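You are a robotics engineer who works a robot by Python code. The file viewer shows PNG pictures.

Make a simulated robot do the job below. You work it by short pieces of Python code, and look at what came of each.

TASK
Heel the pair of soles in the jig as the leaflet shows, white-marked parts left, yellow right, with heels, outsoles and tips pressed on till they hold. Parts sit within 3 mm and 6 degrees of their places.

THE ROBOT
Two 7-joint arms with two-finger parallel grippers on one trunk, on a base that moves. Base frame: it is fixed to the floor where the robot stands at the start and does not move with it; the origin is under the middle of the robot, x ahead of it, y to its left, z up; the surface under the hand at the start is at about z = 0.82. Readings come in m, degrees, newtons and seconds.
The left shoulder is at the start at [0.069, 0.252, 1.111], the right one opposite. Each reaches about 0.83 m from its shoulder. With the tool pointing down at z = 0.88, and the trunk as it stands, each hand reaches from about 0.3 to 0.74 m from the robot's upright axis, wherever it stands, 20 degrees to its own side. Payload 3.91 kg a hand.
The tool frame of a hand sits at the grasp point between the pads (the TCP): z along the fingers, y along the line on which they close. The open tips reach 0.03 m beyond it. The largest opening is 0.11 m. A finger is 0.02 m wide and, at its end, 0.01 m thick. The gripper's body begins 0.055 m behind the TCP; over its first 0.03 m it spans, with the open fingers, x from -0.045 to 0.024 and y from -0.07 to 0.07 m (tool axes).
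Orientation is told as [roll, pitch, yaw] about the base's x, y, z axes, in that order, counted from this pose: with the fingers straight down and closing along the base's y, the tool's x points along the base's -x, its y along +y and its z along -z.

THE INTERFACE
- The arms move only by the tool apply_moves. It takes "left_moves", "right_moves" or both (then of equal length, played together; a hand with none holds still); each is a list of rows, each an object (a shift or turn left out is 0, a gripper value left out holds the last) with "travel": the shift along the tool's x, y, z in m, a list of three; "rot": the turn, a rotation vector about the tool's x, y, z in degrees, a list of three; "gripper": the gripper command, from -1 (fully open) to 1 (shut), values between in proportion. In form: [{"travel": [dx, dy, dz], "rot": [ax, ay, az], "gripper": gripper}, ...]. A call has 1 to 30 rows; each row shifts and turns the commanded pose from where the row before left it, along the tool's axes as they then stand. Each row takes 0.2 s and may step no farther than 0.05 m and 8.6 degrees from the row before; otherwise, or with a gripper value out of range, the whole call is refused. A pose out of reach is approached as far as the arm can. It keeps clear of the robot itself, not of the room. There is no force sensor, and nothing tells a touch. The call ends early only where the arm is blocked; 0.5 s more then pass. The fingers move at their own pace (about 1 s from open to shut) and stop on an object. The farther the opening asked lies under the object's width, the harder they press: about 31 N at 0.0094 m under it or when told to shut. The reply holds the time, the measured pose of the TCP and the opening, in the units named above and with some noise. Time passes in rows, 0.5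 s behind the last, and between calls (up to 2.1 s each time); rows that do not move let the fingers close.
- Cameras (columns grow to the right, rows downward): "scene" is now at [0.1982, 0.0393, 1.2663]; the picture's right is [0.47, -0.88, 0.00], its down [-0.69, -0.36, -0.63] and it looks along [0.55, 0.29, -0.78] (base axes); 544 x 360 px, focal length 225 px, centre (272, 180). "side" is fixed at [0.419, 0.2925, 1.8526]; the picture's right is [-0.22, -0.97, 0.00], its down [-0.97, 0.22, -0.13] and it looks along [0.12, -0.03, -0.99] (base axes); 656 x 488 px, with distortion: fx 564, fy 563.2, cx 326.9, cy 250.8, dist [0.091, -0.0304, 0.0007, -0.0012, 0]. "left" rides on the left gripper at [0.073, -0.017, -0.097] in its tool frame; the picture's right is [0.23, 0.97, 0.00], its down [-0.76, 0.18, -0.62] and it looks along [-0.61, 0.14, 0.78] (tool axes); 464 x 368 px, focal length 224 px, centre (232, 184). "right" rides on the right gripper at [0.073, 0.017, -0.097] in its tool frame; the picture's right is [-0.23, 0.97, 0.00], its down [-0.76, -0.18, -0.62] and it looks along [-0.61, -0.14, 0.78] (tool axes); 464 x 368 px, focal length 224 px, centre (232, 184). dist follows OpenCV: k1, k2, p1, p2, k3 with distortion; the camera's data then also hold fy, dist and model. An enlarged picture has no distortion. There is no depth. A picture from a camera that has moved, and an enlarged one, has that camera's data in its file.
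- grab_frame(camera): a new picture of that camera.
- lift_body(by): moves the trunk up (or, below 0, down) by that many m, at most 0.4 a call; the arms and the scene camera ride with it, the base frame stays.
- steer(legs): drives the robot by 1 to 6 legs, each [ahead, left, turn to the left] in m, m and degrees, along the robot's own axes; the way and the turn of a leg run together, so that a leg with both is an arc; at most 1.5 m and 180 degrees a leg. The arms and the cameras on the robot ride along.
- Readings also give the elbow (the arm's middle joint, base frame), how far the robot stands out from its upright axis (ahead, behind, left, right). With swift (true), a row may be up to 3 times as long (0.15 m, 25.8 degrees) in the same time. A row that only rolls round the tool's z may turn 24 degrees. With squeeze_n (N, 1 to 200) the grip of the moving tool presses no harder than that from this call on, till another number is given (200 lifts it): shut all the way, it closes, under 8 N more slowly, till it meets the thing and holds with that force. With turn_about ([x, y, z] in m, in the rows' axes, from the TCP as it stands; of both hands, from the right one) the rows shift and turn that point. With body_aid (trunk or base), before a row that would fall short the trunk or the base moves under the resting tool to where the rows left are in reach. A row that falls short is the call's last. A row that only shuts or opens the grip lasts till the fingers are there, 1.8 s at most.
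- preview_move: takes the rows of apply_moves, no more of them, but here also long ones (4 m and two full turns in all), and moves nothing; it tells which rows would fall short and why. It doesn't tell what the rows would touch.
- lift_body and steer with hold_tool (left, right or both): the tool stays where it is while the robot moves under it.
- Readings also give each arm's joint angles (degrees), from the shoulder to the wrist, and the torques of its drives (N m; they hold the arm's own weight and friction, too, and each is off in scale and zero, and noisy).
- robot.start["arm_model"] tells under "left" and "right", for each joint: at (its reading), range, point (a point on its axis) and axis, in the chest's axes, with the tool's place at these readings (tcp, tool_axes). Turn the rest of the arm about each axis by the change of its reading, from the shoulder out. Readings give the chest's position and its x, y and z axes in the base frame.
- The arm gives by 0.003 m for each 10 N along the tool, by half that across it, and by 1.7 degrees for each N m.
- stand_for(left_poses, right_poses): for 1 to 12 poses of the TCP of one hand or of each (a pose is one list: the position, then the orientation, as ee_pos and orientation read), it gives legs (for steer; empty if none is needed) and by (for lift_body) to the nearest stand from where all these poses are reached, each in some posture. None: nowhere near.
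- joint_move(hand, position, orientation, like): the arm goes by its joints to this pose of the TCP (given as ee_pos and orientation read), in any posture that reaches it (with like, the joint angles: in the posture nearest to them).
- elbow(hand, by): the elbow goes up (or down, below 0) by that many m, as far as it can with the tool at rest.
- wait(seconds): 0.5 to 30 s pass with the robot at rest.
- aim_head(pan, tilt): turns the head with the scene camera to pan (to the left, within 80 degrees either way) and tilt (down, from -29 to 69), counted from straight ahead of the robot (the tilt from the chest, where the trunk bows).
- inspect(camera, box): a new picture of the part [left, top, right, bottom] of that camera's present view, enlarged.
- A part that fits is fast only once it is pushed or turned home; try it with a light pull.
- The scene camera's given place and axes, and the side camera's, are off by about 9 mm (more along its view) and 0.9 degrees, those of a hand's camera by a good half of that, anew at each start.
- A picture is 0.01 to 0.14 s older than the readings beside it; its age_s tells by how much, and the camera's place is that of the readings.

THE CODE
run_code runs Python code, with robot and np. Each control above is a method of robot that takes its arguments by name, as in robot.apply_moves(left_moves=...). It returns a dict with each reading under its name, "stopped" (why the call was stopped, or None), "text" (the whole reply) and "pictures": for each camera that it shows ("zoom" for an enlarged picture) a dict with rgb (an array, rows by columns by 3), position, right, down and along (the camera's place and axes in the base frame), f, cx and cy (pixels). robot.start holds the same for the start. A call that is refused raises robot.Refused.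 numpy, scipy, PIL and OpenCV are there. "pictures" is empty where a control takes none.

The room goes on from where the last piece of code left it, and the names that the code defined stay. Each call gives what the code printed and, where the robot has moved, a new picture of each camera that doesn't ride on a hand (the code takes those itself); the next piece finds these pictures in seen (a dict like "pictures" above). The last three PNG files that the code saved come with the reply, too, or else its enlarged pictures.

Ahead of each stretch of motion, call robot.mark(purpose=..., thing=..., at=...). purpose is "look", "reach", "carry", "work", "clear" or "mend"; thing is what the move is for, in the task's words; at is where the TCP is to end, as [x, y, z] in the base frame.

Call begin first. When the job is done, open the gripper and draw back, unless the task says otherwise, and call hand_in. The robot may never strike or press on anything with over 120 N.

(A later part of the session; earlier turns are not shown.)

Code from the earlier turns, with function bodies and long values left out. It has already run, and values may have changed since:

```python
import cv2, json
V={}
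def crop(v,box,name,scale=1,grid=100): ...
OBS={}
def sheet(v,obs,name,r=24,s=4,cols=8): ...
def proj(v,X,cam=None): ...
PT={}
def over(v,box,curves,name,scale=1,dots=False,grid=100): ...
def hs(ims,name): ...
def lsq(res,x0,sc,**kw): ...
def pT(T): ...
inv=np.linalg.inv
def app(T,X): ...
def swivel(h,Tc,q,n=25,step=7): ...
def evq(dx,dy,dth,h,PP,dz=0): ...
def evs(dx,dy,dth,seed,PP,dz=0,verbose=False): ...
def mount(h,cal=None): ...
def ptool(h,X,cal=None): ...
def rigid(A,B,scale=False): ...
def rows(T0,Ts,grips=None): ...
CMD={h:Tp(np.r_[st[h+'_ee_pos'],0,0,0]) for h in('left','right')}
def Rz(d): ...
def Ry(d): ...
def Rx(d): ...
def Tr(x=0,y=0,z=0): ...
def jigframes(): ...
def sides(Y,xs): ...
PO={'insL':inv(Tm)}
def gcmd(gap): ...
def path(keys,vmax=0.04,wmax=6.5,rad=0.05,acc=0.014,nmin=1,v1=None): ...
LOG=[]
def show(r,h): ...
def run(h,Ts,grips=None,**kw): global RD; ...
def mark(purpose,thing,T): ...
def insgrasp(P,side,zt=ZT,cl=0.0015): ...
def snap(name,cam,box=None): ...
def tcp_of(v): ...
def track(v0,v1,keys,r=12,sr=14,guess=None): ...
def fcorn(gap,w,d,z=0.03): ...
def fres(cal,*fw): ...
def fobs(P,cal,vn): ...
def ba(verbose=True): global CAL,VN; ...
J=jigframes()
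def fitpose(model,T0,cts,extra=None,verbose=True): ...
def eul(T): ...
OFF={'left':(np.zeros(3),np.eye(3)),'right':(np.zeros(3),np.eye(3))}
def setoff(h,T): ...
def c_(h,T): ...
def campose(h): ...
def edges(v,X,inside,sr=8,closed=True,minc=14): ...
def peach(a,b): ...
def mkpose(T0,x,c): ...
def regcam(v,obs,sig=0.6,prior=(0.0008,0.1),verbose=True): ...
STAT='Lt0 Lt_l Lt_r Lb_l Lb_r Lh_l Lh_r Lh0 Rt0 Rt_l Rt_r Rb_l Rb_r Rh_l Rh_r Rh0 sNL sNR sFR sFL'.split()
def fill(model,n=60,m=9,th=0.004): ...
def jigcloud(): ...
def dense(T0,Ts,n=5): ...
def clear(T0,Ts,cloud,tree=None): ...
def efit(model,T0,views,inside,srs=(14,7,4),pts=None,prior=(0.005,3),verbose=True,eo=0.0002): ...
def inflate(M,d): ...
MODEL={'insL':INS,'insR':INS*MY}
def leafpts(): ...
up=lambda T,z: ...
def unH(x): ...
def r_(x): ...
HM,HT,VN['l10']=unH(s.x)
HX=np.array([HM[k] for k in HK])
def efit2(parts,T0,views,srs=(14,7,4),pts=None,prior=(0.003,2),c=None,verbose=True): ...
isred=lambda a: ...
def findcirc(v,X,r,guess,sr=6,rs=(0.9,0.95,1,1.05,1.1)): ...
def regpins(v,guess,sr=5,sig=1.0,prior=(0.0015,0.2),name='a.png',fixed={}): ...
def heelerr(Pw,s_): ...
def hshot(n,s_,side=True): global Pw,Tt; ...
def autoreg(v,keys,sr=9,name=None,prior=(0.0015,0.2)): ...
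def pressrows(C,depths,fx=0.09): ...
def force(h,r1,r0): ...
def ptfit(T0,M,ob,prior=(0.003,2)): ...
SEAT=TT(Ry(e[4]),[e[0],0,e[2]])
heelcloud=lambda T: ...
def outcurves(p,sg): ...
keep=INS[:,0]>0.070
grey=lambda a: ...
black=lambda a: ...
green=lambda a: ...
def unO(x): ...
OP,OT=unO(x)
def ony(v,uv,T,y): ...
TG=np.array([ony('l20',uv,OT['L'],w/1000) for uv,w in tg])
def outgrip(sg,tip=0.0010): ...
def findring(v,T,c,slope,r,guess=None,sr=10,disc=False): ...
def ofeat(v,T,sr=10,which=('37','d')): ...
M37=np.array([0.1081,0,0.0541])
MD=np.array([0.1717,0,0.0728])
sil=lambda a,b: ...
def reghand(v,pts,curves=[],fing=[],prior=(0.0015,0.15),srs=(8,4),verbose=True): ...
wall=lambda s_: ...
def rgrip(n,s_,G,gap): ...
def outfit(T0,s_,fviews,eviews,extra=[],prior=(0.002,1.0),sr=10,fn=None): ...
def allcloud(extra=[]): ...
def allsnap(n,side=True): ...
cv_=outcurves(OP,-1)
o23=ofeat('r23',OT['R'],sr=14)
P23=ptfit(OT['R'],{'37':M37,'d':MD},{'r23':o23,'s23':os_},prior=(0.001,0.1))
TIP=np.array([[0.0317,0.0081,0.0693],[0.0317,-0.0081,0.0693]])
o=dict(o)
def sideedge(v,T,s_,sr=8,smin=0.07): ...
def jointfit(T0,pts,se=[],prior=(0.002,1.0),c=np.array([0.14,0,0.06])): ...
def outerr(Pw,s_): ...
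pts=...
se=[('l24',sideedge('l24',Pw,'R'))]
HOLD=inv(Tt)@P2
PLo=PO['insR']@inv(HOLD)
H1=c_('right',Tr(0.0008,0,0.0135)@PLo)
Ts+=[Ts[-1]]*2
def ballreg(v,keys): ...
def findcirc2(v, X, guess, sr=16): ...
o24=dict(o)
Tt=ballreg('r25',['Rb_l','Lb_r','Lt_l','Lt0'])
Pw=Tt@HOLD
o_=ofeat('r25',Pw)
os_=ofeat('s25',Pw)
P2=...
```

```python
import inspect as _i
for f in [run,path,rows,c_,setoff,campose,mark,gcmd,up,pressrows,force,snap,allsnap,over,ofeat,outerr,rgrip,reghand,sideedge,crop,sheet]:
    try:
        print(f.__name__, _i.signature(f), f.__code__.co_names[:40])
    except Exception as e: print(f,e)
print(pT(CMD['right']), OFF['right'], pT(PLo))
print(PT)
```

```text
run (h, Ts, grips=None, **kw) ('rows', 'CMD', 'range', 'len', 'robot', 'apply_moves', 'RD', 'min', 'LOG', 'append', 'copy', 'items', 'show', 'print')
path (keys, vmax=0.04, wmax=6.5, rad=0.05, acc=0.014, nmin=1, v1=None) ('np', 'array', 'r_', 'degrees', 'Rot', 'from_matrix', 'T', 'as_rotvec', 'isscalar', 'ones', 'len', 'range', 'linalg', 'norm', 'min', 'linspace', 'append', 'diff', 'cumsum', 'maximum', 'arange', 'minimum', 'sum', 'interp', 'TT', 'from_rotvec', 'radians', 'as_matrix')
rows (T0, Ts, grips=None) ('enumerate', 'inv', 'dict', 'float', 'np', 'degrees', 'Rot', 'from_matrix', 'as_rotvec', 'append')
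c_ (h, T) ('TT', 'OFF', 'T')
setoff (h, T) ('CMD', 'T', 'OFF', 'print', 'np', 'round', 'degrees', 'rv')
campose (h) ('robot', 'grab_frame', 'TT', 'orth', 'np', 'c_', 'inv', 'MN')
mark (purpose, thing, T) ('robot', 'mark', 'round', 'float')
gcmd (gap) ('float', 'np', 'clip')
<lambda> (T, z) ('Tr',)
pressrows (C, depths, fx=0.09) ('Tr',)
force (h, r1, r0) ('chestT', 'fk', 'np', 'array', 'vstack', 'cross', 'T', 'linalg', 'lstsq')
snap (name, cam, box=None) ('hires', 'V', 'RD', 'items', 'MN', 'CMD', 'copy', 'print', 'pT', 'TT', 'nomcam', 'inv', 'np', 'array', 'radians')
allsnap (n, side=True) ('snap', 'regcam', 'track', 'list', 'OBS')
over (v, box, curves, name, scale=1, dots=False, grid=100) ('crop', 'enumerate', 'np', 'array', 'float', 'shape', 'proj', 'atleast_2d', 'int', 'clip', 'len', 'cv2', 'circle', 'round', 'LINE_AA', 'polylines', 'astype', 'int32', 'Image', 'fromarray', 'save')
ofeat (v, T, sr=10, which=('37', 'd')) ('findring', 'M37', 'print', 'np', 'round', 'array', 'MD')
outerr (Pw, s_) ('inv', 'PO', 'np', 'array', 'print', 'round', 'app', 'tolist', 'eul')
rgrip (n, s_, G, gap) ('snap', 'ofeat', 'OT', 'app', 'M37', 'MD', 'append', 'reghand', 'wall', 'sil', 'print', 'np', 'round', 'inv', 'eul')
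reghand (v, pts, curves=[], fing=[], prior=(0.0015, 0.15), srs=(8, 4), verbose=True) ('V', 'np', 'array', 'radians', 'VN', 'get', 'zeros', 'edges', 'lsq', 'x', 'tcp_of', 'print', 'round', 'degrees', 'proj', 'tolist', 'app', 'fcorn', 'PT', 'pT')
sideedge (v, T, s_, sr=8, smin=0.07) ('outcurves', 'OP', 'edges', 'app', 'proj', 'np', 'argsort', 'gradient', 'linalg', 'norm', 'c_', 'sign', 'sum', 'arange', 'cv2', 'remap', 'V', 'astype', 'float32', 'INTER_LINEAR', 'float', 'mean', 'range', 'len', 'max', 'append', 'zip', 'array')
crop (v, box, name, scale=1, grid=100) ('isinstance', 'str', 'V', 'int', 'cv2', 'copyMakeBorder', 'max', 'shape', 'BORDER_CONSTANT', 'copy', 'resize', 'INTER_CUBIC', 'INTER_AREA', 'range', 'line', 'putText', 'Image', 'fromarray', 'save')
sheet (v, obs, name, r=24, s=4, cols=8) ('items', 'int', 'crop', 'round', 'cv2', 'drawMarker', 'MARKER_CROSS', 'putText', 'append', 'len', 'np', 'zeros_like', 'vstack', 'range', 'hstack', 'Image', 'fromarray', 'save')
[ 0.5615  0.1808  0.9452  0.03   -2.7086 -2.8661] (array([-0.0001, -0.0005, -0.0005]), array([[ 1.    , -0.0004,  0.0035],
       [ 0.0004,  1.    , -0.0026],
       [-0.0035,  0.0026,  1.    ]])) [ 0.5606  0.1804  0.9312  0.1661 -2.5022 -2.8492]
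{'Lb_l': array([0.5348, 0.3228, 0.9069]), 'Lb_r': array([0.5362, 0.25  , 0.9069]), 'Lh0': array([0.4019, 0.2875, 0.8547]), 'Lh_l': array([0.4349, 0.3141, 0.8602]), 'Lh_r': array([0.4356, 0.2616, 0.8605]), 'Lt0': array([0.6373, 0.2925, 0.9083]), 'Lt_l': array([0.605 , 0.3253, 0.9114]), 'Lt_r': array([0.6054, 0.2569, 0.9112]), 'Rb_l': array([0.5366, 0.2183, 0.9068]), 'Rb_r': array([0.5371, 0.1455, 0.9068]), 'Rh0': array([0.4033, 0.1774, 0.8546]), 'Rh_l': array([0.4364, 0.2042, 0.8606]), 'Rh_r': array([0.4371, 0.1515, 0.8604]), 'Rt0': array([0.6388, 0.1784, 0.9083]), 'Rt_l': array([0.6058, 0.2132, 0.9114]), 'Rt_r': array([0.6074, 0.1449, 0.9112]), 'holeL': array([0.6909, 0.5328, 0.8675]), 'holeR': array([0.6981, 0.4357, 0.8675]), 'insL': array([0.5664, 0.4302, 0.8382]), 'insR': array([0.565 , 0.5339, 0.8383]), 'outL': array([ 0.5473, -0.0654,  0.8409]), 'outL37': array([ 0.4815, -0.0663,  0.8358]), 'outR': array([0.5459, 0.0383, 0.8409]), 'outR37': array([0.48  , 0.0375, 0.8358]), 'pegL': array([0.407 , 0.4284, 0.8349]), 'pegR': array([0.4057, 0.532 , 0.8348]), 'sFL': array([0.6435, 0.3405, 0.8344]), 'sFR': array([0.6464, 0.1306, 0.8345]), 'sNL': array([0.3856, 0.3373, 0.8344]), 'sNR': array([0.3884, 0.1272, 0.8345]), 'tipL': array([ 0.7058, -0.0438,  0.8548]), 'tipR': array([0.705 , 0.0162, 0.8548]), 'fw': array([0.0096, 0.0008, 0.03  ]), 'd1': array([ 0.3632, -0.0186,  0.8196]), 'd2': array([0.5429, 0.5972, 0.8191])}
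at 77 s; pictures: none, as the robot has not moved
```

```python
print(list(V.keys())[-12:])
print(V['l25'].keys())
print(pT(HOLD), [ (k,np.round(v,4)) for k,v in OP.items()] if isinstance(OP,dict) else OP)
print(HM)
for k in ['l25','r25','s25','d25']:
    if k in V:
        v=V[k]; print(k, v['rgb'].shape)
import cv2
from PIL import Image
v='l25'
c=proj(v,np.array([[0.40,0.178,0.83],[0.66,0.178,0.97],[0.40,0.178,0.97],[0.66,0.178,0.83]])); print(c)
```

```text
['s22', 'r23', 's23', 'd23', 'r24', 's24', 'd24', 'l24', 'r25', 's25', 'd25', 'l25']
dict_keys(['rgb', 'position', 'right', 'down', 'along', 'f', 'cx', 'cy', 'cam', 'rd', 'cmd', 'nsig'])
[ 0.1615 -0.0113  0.0899 -0.0277  2.6328 -3.6557] [ 0.0001  0.0003 -0.      0.0024  0.0029  0.0037  0.0036  0.0041]
{'bl': array([0.    , 0.0224, 0.0006]), 'tl': array([-0.025 ,  0.0084,  0.0471]), 'UL': array([-0.0575,  0.0056,  0.0099]), 'LL': array([-0.0616,  0.0056,  0.0054]), 'hole': array([-0.0319,  0.    ,  0.0484]), 'br': array([ 0.    , -0.0224,  0.0006]), 'tr': array([-0.025 , -0.0084,  0.0471]), 'UR': array([-0.0575, -0.0056,  0.0099]), 'LR': array([-0.0616, -0.0056,  0.0054])}
l25 (2208, 2784, 3)
r25 (2208, 2784, 3)
s25 (2160, 3264, 3)
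d25 (2928, 3936, 3)
[[ 969.5659  921.217 ]
 [1648.3904 1447.5582]
 [ 866.6972 1323.3572]
 [1679.0751 1063.8271]]
at 77 s; pictures: none, as the robot has not moved
```

```python
def flip(v,box,name,scale=1.5):
    a=V[v]['rgb'][box[1]:box[3],box[0]:box[2]]
    a=cv2.resize(a,None,fx=scale,fy=scale,interpolation=cv2.INTER_CUBIC)[::-1,::-1]
    Image.fromarray(np.ascontiguousarray(a)).save(name); return a
flip('l25',[850,900,1800,1600],'a.png',1.5)
Image.fromarray(cv2.resize(V['r25']['rgb'],None,fx=0.45,fy=0.45,interpolation=cv2.INTER_AREA)).save('b.png')
c=proj('s25',np.array([[0.52,0.178,0.89]])); print(c)
x,y=c[0].astype(int)
Image.fromarray(V['s25']['rgb'][max(0,y-550):y+550,x-750:x+650]).save('c.png')
```

```text
[[2234.4897 1225.0175]]
at 77 s; pictures: a.png, b.png, c.png
```

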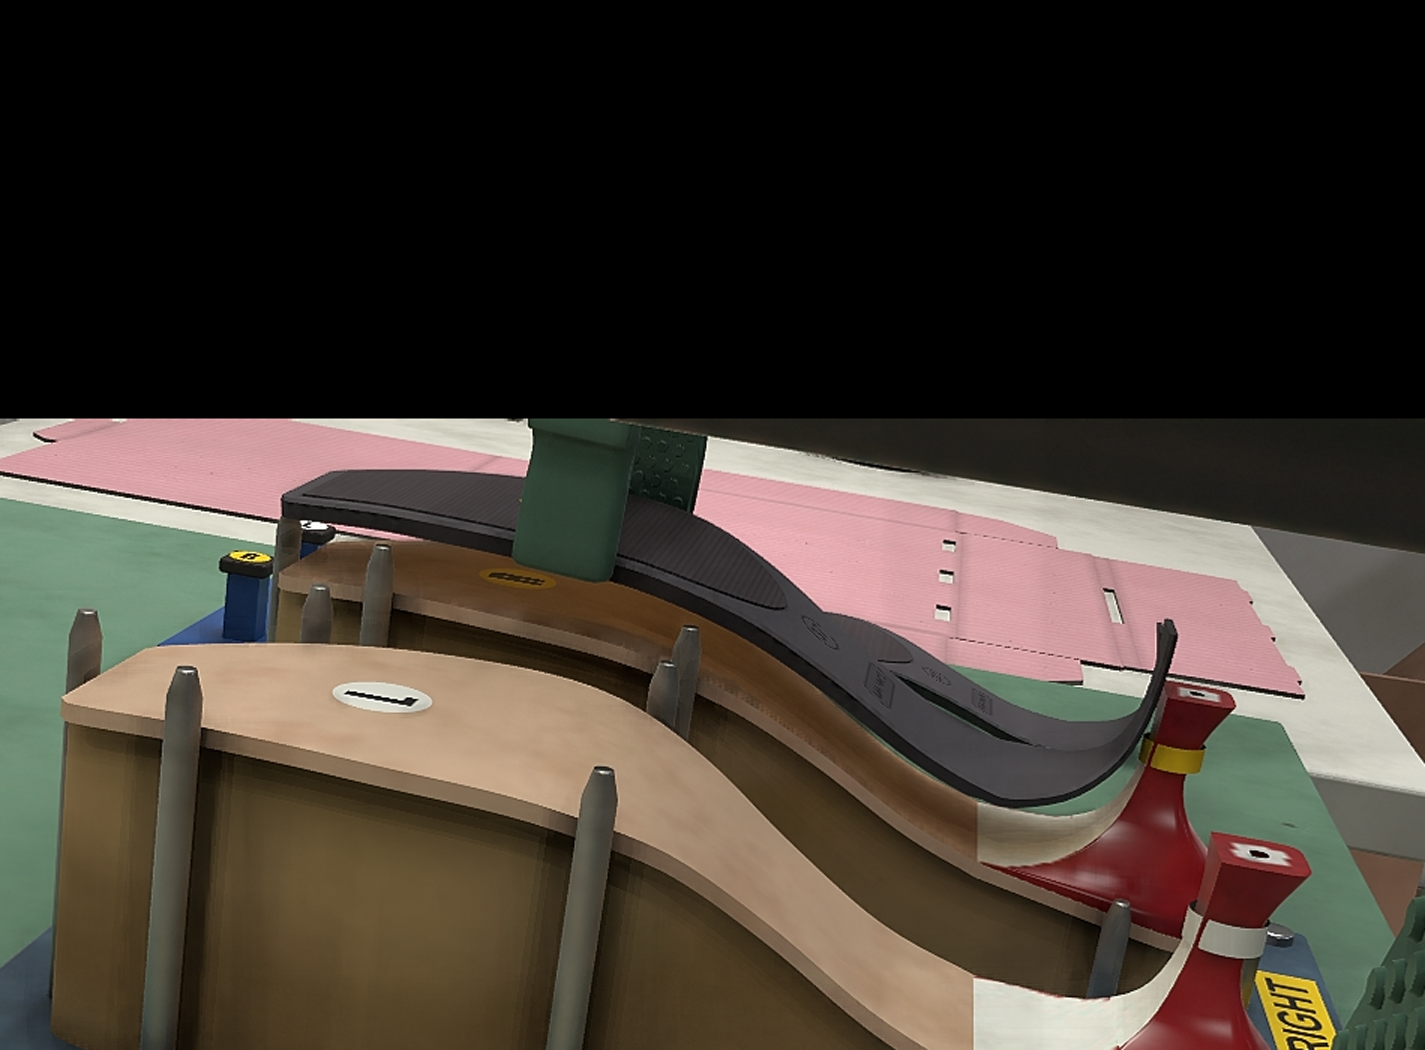

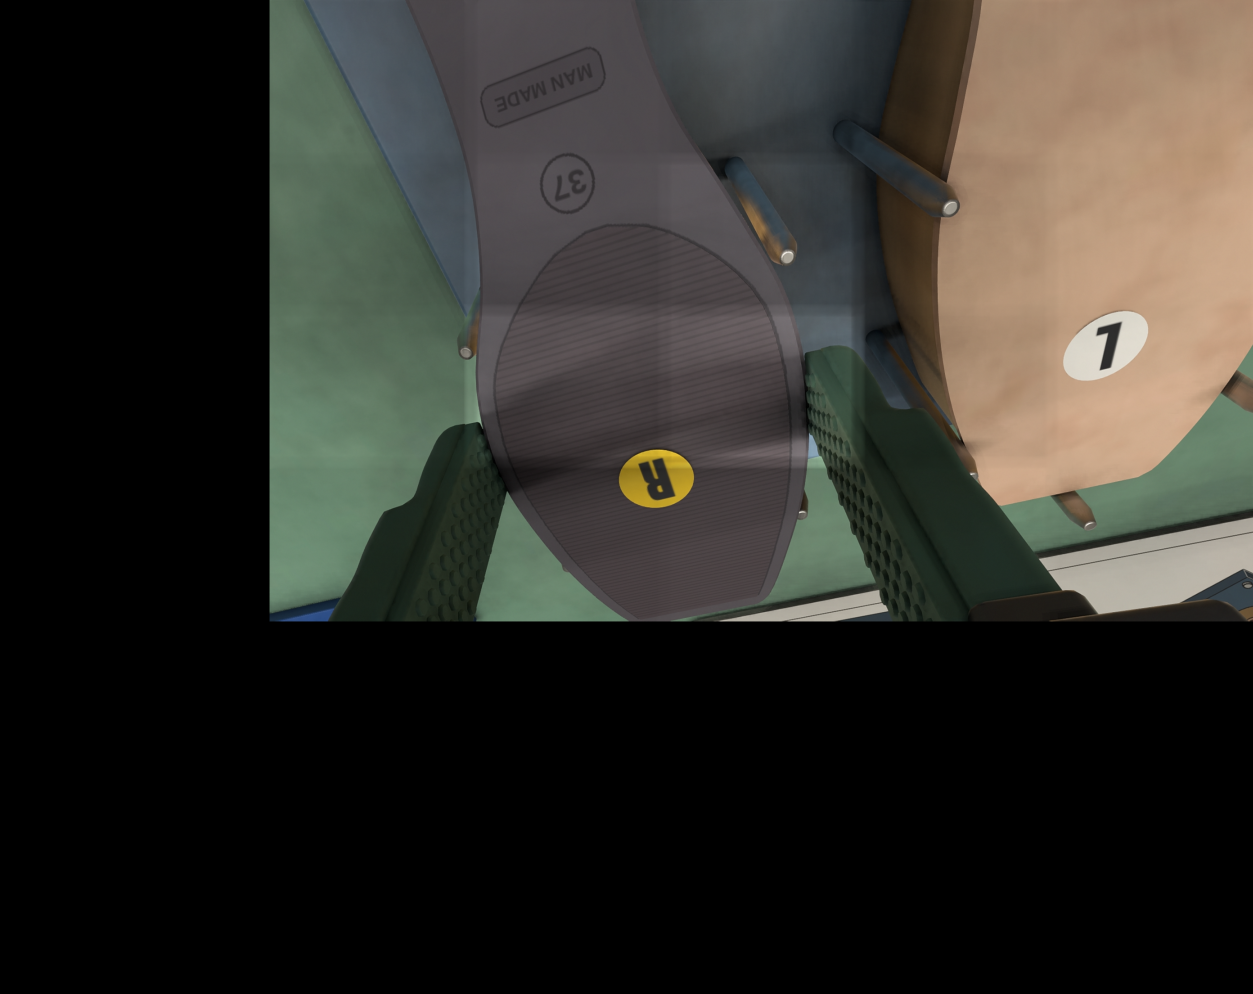

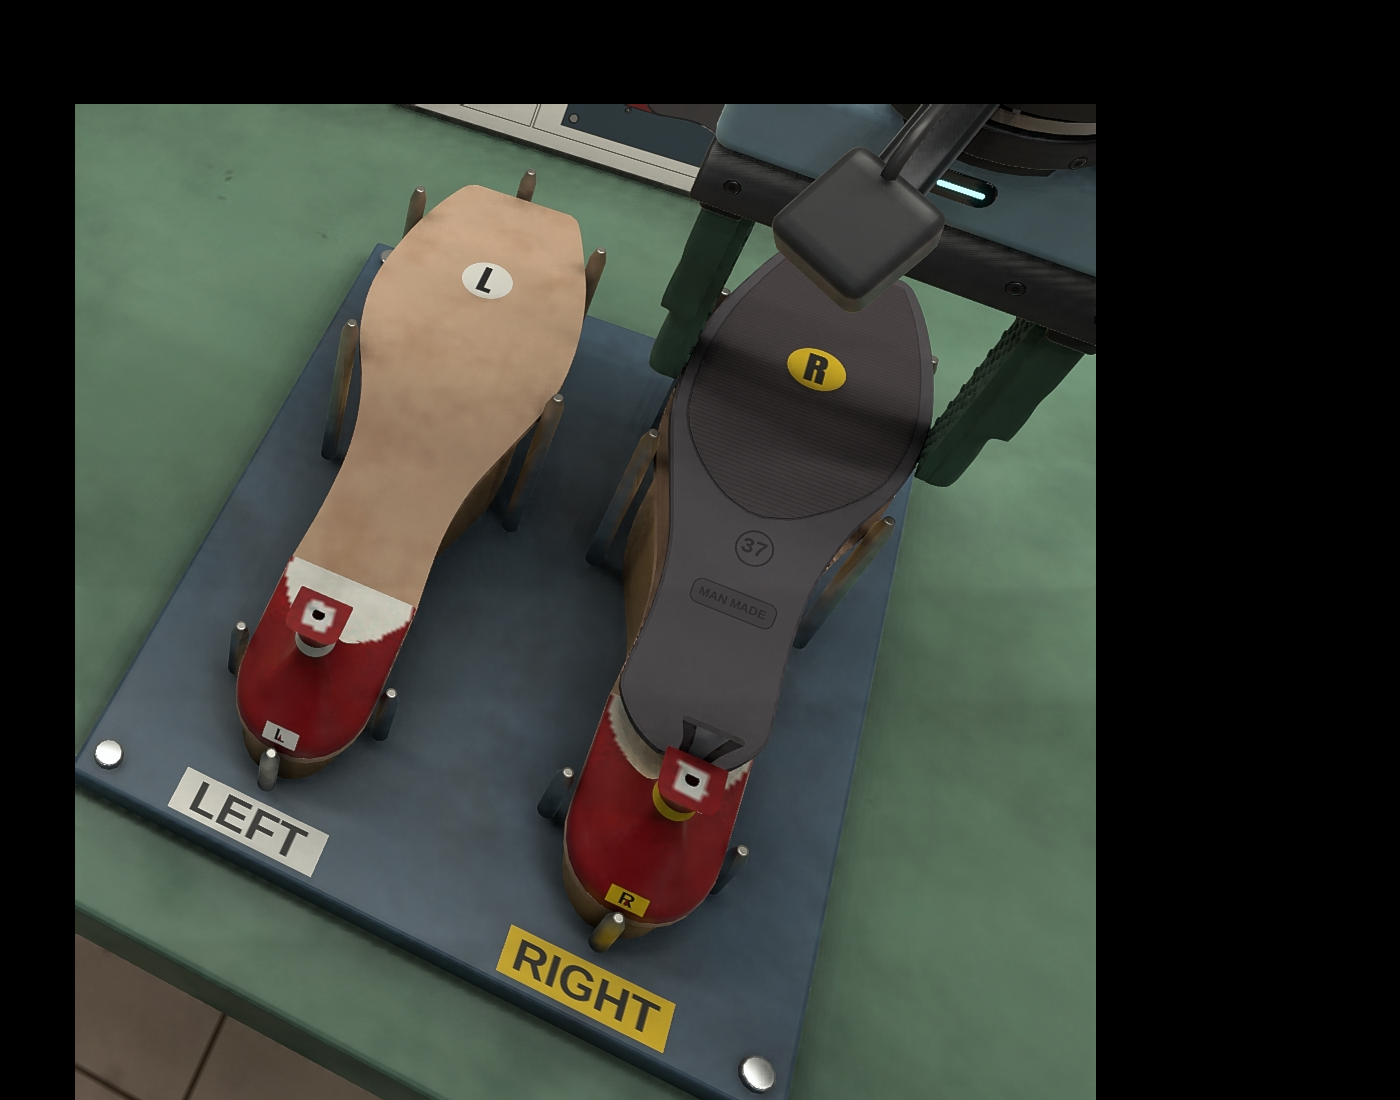

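```python
C0=CMD['right'].copy()
# small roll correction about the outsole's grip line
def rotabout(T,R,p):
    M=np.eye(4); M[:3,:3]=R; M[:3,3]=p-R@p
    return M@T
print(type(Rx(0.3)), np.shape(Rx(0.3)))
pg=app(C0,np.array([[0,0,0.028]]))[0] if np.ndim(app(C0,np.array([[0,0,0.028]])))==2 else app(C0,np.array([0,0,0.028]))
print(pg)
```

```text
<class 'numpy.ndarray'> (3, 3)
[0.5628 0.1808 0.9172]
at 77 s; pictures: none, as the robot has not moved
```

```python
assert abs(Rx(90)[1,1])<1e-6
def sh(T,d):
    M=T.copy(); M[:3,3]=M[:3,3]+np.array(d); return M
C1=rotabout(C0,Rx(-0.25),pg)
Ts=[sh(C1,[0,0,-0.004]),sh(C1,[0,0,-0.008]),sh(C1,[-0.0002,0,-0.011]),sh(C1,[-0.0005,0,-0.0128]),sh(C1,[-0.0005,0,-0.0131])]
mark('carry','yellow-marked outsole',Ts[-1][:3,3]) if False else None
r=run('right',Ts)
CS_oR=CMD['right'].copy()
allsnap(26); snap('r26','right')
flip('l26',[850,1000,1800,1450],'a.png',1.6)
x,y=2234,1225
Image.fromarray(V['s26']['rgb'][max(0,y-550):y+550,x-750:x+650]).save('c.png')
Image.fromarray(cv2.resize(V['r26']['rgb'],None,fx=0.45,fy=0.45,interpolation=cv2.INTER_AREA)).save('b.png')
```

```text
t 78.2 stopped None | cmd [ 0.561   0.181   0.9321 -0.22   -2.7211 -2.8543] | meas-cmd mm [-0.3  1.2  0.8] [ 0.12 -0.18 -0.15] gap 0.0729
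  q [121.2, 12.7, -90.3, 83.3, -90.9, 89.6, -106.5] tq [18.44, -0.53, 7.1, -1.17, 0.06, 0.17, -0.21] chest [0.072, 0.1985, 1.1164]
r26 tcp by camera pose [ 0.5626  0.1805  0.9327 -0.118  -2.8748 -2.9162]
s26 [0.2189 0.2385 1.2629] [ 0.5547  0.2934 -0.7786]
d26 [0.419  0.2925 1.8526] [ 0.1235 -0.0284 -0.9919]
l26 tcp by camera pose [  0.5091   0.506    0.9648  -0.0924 -34.8379 -89.7218]
reg s26 11 rms 0.33 [-0.14  0.17 -0.35] [ 0.01 -0.02 -0.01]
reg l26 10 rms 0.77 [1.33 1.94 0.44] [-0.08  0.08 -0.04]
r26 tcp by camera pose [ 0.5626  0.1805  0.9327 -0.118  -2.8748 -2.9162]
at 78 s; pictures: scene, side, a.png, c.png, b.png
```

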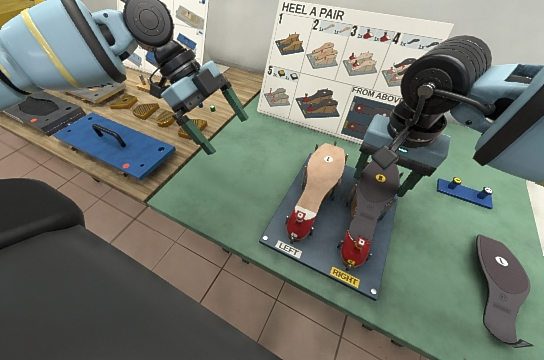

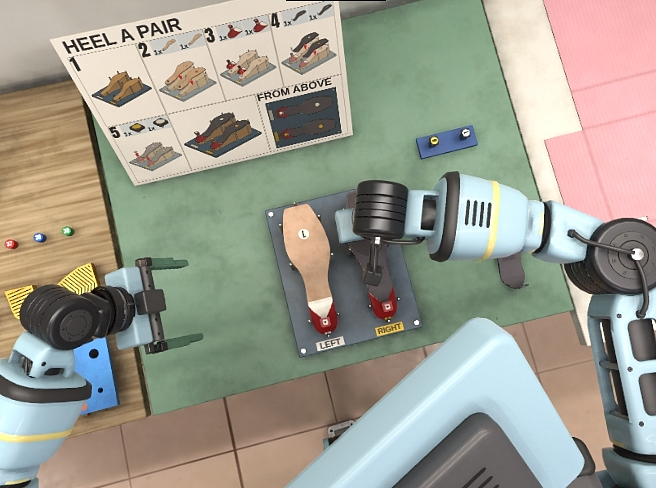

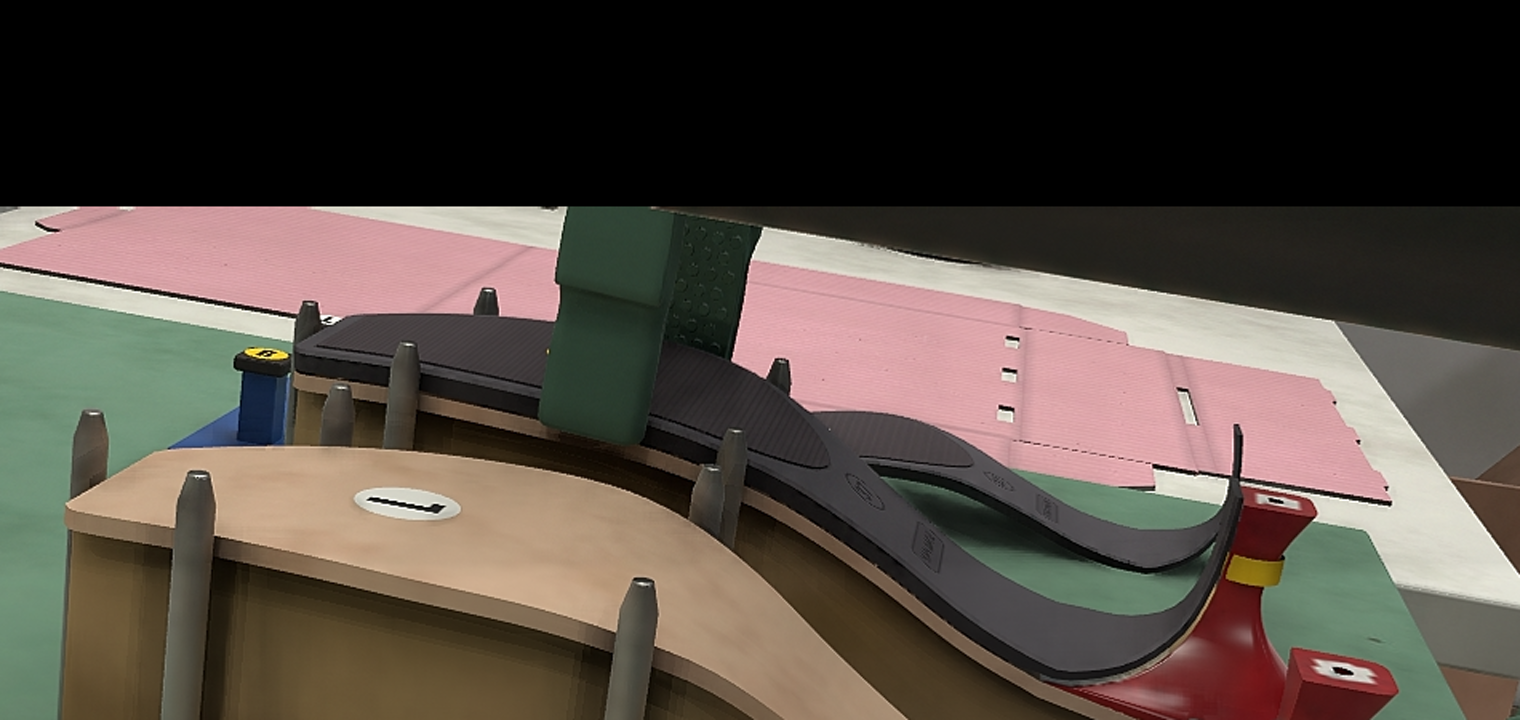

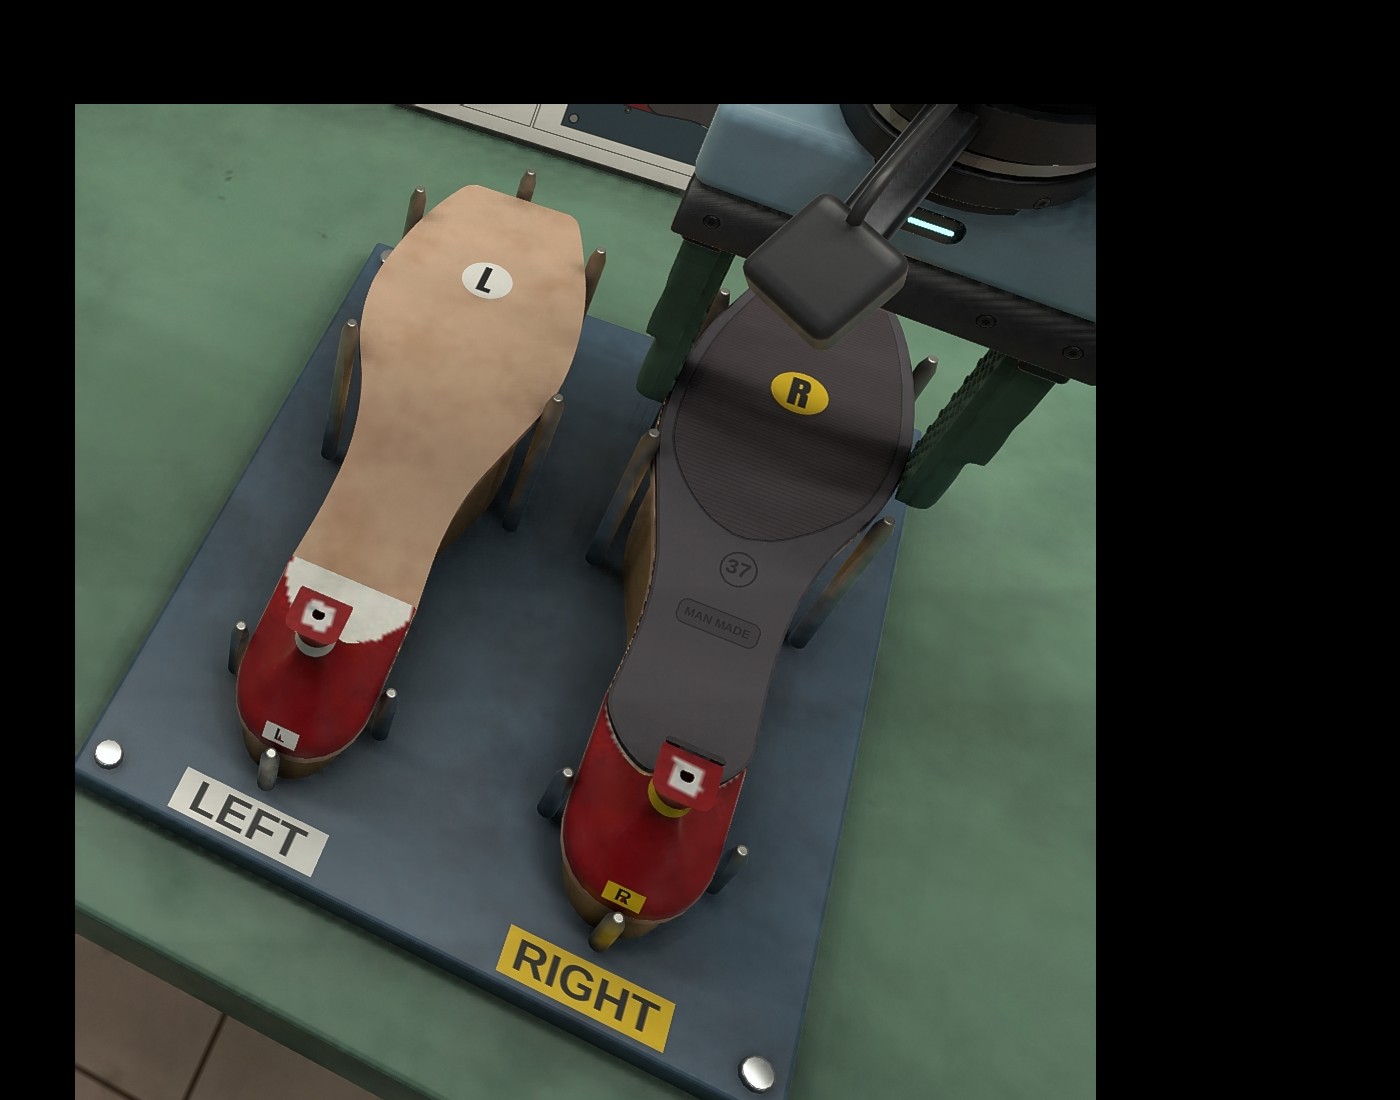

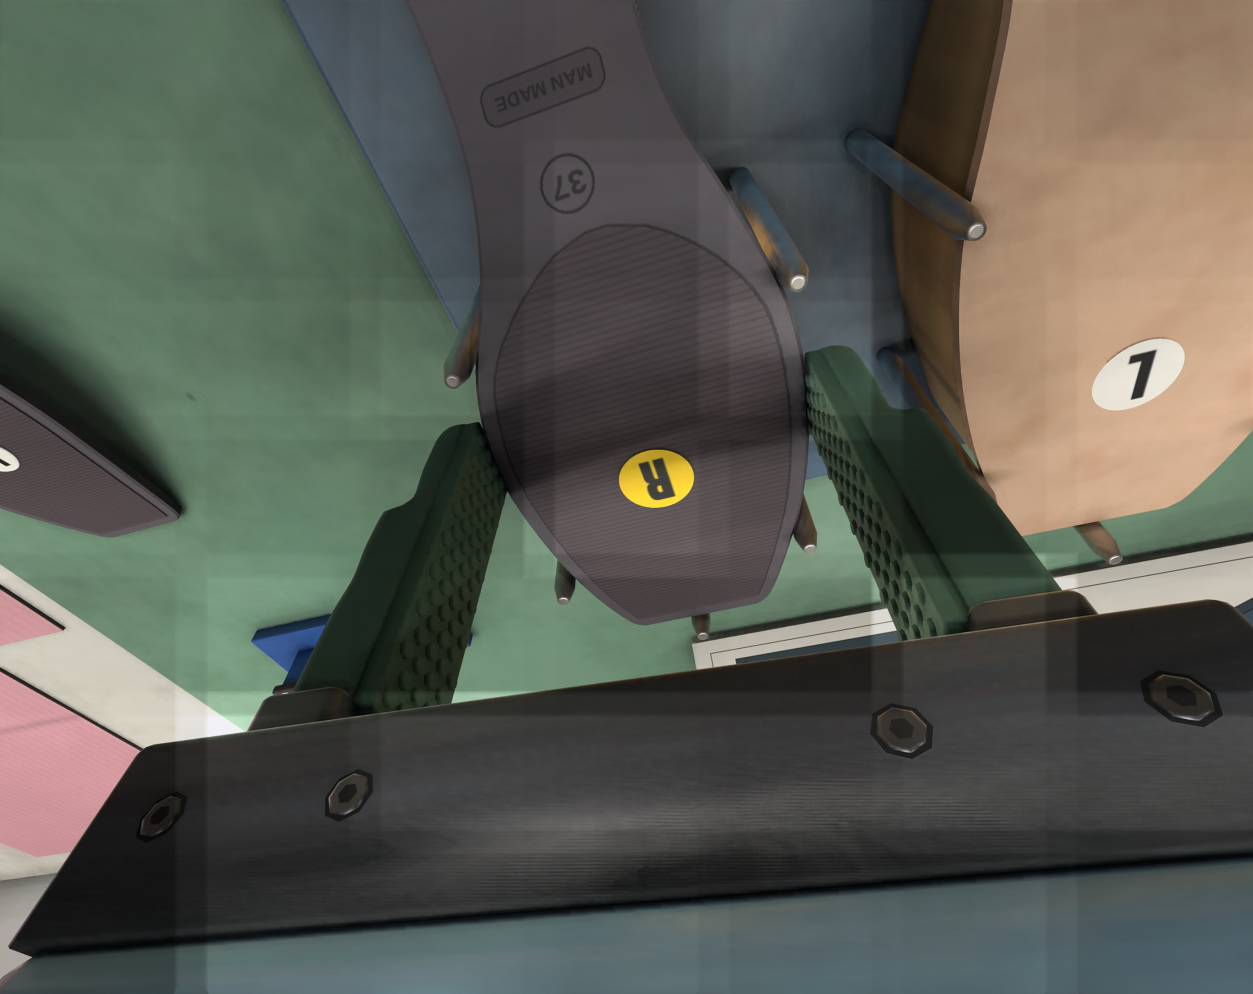

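```python
c=proj('s26',np.array([[0.425,0.178,0.865]]))[0].astype(int)
b=[c[0]-150,c[1]-230,c[0]+170,c[1]+130]
A=[cv2.resize(V[k]['rgb'][b[1]:b[3],b[0]:b[2]],None,fx=2.5,fy=2.5,interpolation=cv2.INTER_CUBIC) for k in ['s25','s26']]
Image.fromarray(np.hstack(A)).save('a.png')
A=[flip(k,[850,1000,1200,1300],'t.png',2.3) for k in ['l25','l26']]
Image.fromarray(np.hstack(A)).save('b.png')
c=proj('d26',np.array([[0.425,0.178,0.865]]))[0].astype(int)
b=[c[0]-150,c[1]-230,c[0]+170,c[1]+130]
A=[cv2.resize(V[k]['rgb'][b[1]:b[3],b[0]:b[2]],None,fx=2.5,fy=2.5,interpolation=cv2.INTER_CUBIC) for k in ['d25','d26']]
Image.fromarray(np.hstack(A)).save('c.png')
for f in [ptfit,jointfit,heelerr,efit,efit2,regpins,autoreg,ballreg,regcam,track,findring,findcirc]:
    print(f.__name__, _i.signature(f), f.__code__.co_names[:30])
print(force('right',LOG[-1][2],LOG[-2][2]))
```

```text
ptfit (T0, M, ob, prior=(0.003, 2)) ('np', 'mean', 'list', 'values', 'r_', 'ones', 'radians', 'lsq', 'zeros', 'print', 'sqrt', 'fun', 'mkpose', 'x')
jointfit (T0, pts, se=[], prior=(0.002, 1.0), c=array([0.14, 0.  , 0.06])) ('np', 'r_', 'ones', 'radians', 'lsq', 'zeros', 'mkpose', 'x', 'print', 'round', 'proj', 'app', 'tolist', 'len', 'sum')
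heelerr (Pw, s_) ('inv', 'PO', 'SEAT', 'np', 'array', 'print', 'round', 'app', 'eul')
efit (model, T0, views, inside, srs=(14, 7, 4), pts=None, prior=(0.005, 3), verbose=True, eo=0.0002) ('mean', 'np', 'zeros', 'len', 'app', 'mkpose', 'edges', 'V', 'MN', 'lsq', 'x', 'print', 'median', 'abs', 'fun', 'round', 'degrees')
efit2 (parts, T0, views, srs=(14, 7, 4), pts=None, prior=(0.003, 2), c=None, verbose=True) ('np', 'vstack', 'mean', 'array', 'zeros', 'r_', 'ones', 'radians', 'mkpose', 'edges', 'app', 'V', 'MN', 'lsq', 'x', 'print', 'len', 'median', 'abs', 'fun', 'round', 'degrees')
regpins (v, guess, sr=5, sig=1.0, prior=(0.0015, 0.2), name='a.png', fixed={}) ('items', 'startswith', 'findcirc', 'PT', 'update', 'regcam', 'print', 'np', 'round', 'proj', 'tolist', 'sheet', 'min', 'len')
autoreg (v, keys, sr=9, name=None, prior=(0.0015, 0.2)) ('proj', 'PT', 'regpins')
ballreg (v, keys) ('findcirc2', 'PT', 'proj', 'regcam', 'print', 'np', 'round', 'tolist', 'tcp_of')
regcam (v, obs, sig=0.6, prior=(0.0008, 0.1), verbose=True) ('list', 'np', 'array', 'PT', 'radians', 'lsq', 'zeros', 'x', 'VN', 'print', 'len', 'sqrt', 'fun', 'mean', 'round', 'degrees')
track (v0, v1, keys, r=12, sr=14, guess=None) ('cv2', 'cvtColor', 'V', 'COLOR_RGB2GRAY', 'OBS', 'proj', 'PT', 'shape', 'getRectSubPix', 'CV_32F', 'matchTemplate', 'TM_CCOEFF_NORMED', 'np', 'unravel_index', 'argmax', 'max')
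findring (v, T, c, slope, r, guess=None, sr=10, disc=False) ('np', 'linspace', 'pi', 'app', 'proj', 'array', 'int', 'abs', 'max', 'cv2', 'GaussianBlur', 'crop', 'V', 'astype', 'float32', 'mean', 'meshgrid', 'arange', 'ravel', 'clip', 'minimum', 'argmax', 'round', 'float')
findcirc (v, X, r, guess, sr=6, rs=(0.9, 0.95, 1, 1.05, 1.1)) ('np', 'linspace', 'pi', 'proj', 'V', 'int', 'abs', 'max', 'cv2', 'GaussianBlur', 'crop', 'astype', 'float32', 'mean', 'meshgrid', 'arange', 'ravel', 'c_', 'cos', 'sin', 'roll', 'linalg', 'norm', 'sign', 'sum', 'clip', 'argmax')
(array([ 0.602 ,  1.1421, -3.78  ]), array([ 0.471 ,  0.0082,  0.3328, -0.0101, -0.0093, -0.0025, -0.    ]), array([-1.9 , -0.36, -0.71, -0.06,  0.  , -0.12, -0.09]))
at 78 s; pictures: t.png, b.png, c.png
```

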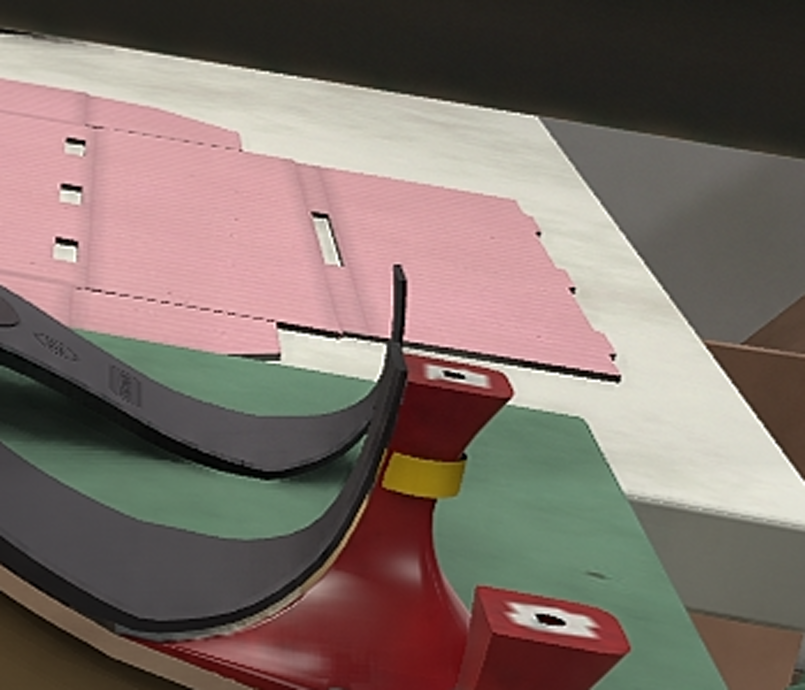

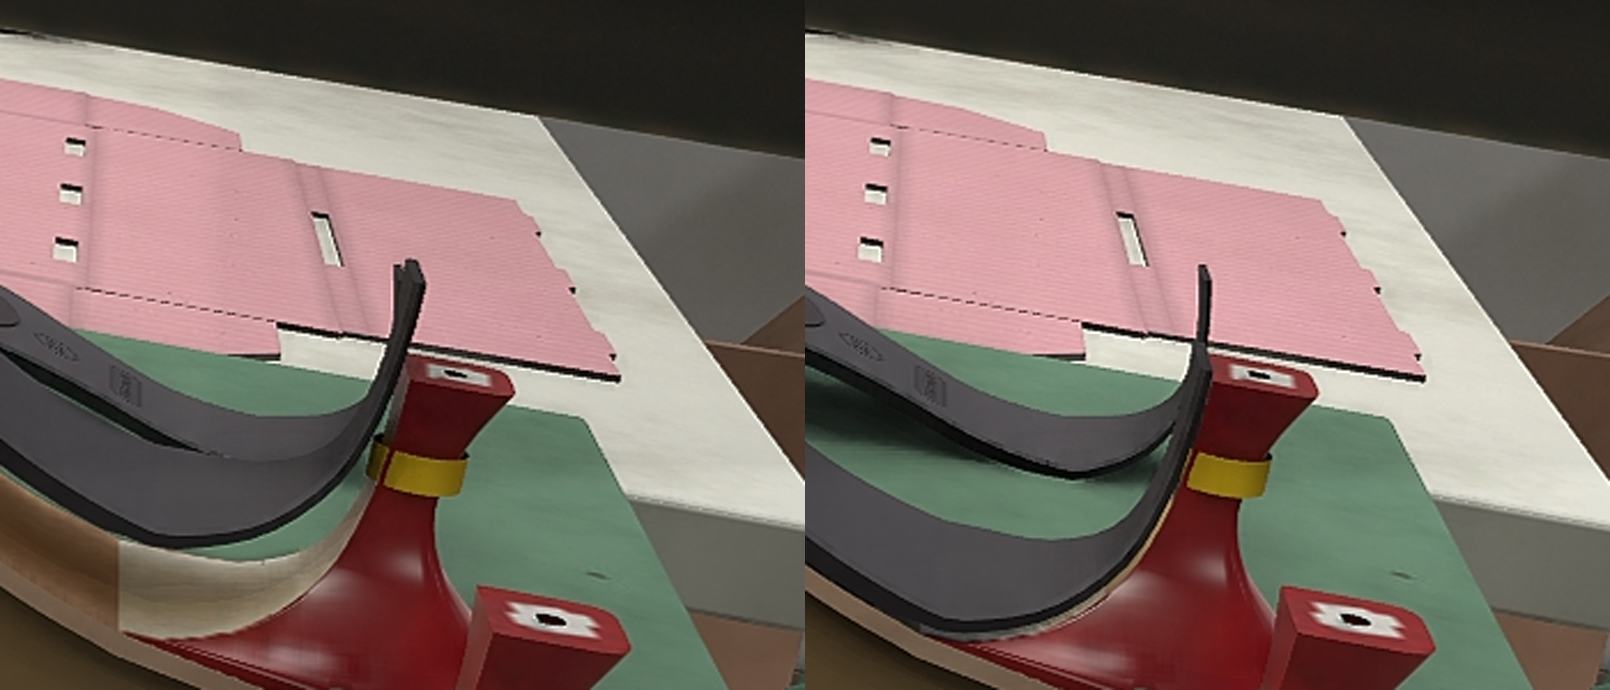

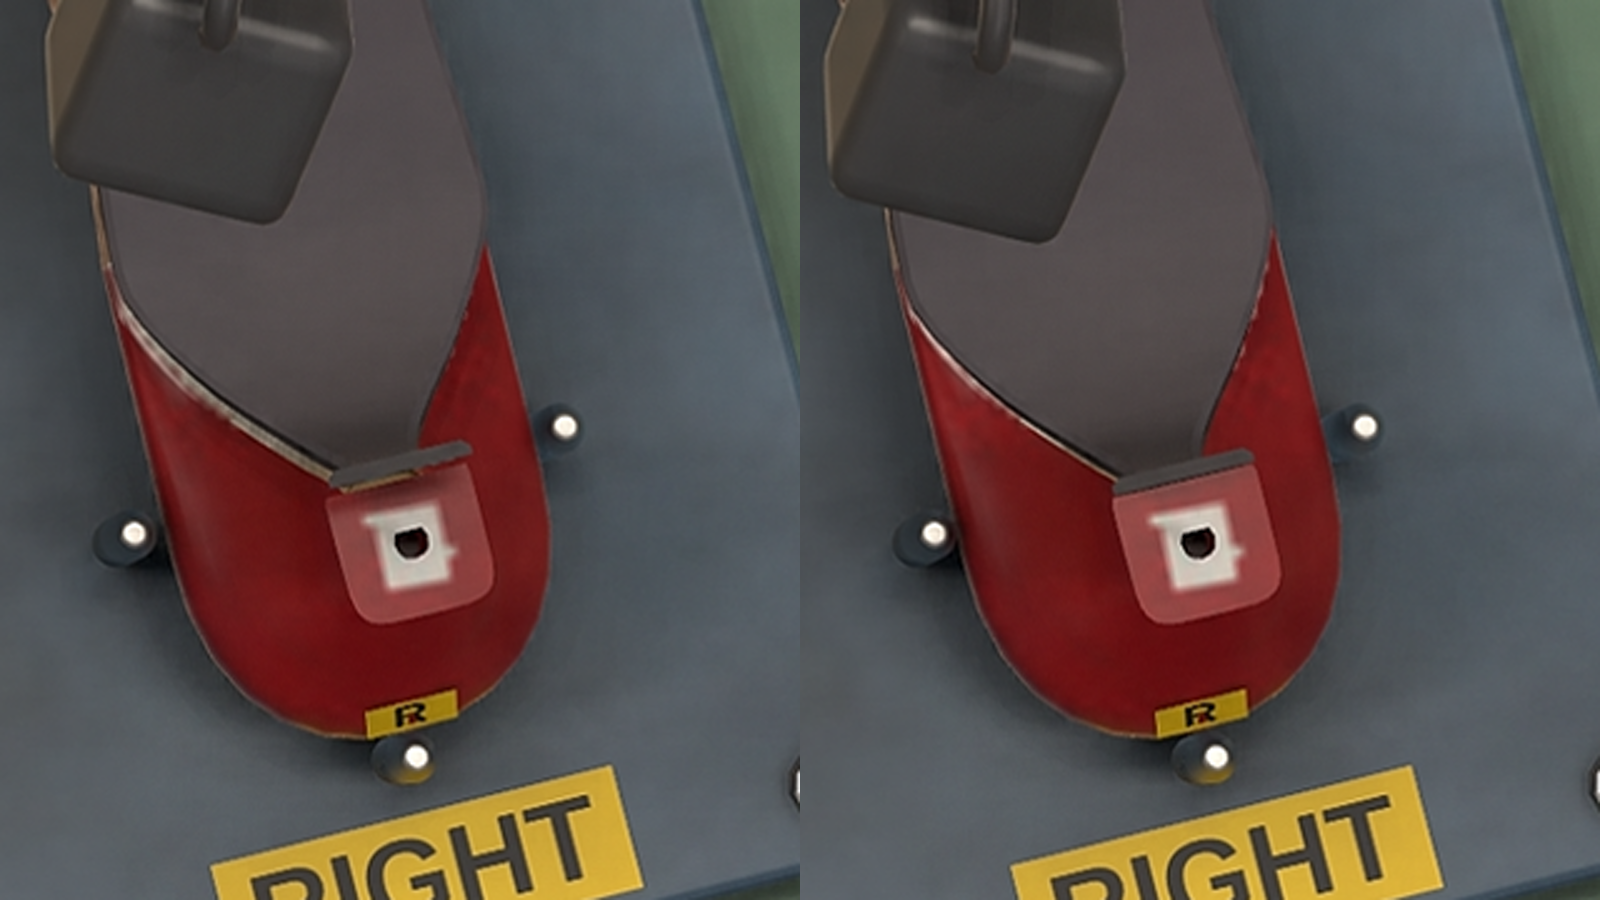

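```python
for s_ in 'LR':
    E=inv(J[s_])@PO['ins'+s_]; print(s_,pT(E), app(E,np.array([[0.0244,0,0.0687],[0.22,0,0.06]])))
print(pT(J['R']),pT(J['L']),pT(SEAT))
# shift of heel features between 25 and 26
def shift(v0,v1,X,r=25,sr=14):
    p=proj(v0,np.atleast_2d(X))[0]
    g0=cv2.cvtColor(V[v0]['rgb'],cv2.COLOR_RGB2GRAY); g1=cv2.cvtColor(V[v1]['rgb'],cv2.COLOR_RGB2GRAY)
    t=cv2.getRectSubPix(g0,(2*r+1,2*r+1),tuple(map(float,p)),patchType=cv2.CV_32F)
    q=proj(v1,np.atleast_2d(X))[0]
    w=cv2.getRectSubPix(g1,(2*(r+sr)+1,2*(r+sr)+1),tuple(map(float,q)),patchType=cv2.CV_32F)
    m=cv2.matchTemplate(w,t,cv2.TM_CCOEFF_NORMED); j,i=np.unravel_index(m.argmax(),m.shape)
    def sub(a,b,c): return 0.5*(a-c)/(a-2*b+c)
    dx=sub(*m[j,i-1:i+2]) if 0<i<m.shape[1]-1 else 0; dy=sub(*m[j-1:j+2,i]) if 0<j<m.shape[0]-1 else 0
    return q+np.array([i-sr+dx,j-sr+dy]), m.max()
def moved(pairs,X,r=18,sr=14):
    ob={b:shift(a,b,X,r,sr) for a,b in pairs}
    from scipy.optimize import least_squares
    f=lambda d: np.concatenate([proj(b,(X+d)[None])[0]-ob[b][0] for b in ob]+[d/0.02])
    s=least_squares(f,np.zeros(3),x_scale=1e-3)
    print('moved mm',np.round(s.x*1e3,2),'res',np.round(s.fun[:-3],1),'ncc',[round(float(o[1]),2) for o in ob.values()])
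    return s.x
hR=app(PO['insR']@SEAT,HM['hole'][None])[0]; print(hR)
moved([('s25','s26'),('d25','d26'),('l25','l26')],hR,14)
lab=app(PO['insR'],np.array([[0.004,0,0.022]]))[0]; print(lab,proj('s26',lab[None]),proj('d26',lab[None]))
```

```text
L [ -0.      -0.0005  -0.0003 179.9955  -0.0781 179.9701] [[ 0.0245 -0.0005  0.0683]
 [ 0.22   -0.0006  0.0594]]
R [  -0.0005   -0.0002   -0.0002  179.9662   -0.1252 -179.9417] [[ 0.0241 -0.0002  0.0685]
 [ 0.2196 -0.      0.0593]]
[   0.4033    0.1774    0.8345 -180.        0.     -179.248 ] [   0.4019    0.2874    0.8345 -180.        0.     -179.248 ] [  0.0652   0.       0.0275 180.      11.3402 180.    ]
[0.4274 0.1775 0.903 ]
moved mm [0.45 1.46 0.1 ] res [ 0.3 -0.3 -0.1 -0.5 -0.9 -0.5] ncc [0.98, 0.99, 0.94]
[0.4069 0.1773 0.8563] [[2108.1132 1579.8443]] [[2336.668  1871.5294]]
at 78 s; pictures: none, as the robot has not moved
```

```python
pg=app(CS_oR,np.array([[0,0,0.028]]))[0]
C2=rotabout(CS_oR,Rz(0.4),pg)
P=pressrows(C2,[0.0005,0.003,0.0055,0.0075,0.008,0.008])
print([np.round(p[:3,3],4) for p in P])
mark('work','yellow-marked outsole',P[-1])
r=run('right',P)
print(force('right',LOG[-1][2],LOG[-2][2]))
allsnap(27); snap('r27','right',)
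print(ofeat('r27',campose('right')@HOLD) if False else '')
A=[flip(k,[1000,1050,1750,1330],'t.png',2) for k in ['l26','l27']]
Image.fromarray(np.vstack(A)).save('a.png')
moved([('s26','s27'),('d26','d27'),('l26','l27')],hR,14)
```

```text
[array([0.5611, 0.1809, 0.9316]), array([0.5613, 0.1809, 0.9291]), array([0.5615, 0.1809, 0.9266]), array([0.5617, 0.1809, 0.9246]), array([0.5617, 0.1809, 0.9241]), array([0.5617, 0.1809, 0.9241])]
t 79.5 stopped None | cmd [ 0.5617  0.1809  0.9241 -0.22   -2.7211 -2.4543] | meas-cmd mm [-0.7  0.5  7. ] [ 0.42 -0.28 -0.35] gap 0.0729
  q [120.9, 12.9, -90.2, 83.4, -91.1, 89.2, -106.9] tq [14.29, -0.36, 3.06, -0.54, -0.18, 0.33, -0.27] chest [0.0698, 0.2, 1.1168]
(array([-1.0658, -1.3061, -9.3529]), array([ 0.4717,  0.0072,  0.3343, -0.0088, -0.0092, -0.0039,  0.    ]), array([-4.15,  0.17, -4.04,  0.63, -0.24,  0.16, -0.06]))
r27 tcp by camera pose [ 0.5614  0.1806  0.9298  0.2572 -2.9838 -2.5868]
s27 [0.2177 0.2386 1.2631] [ 0.5554  0.2934 -0.7781]
d27 [0.419  0.2925 1.8526] [ 0.1235 -0.0284 -0.9919]
l27 tcp by camera pose [  0.509    0.5076   0.9651   0.0091 -34.8143 -89.7474]
reg s27 12 rms 0.30 [-0.12  0.18 -0.23] [ 0.   -0.01  0.  ]
reg l27 10 rms 0.79 [0.74 0.42 0.11] [-0.12  0.12 -0.08]
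r27 tcp by camera pose [ 0.5614  0.1806  0.9298  0.2572 -2.9838 -2.5868]

moved mm [ 0.03 -0.58 -0.05] res [-0.1  0.1  0.   0.2  0.4  0.2] ncc [0.99, 0.99, 0.97]
at 80 s; pictures: scene, side, t.png, a.png
```

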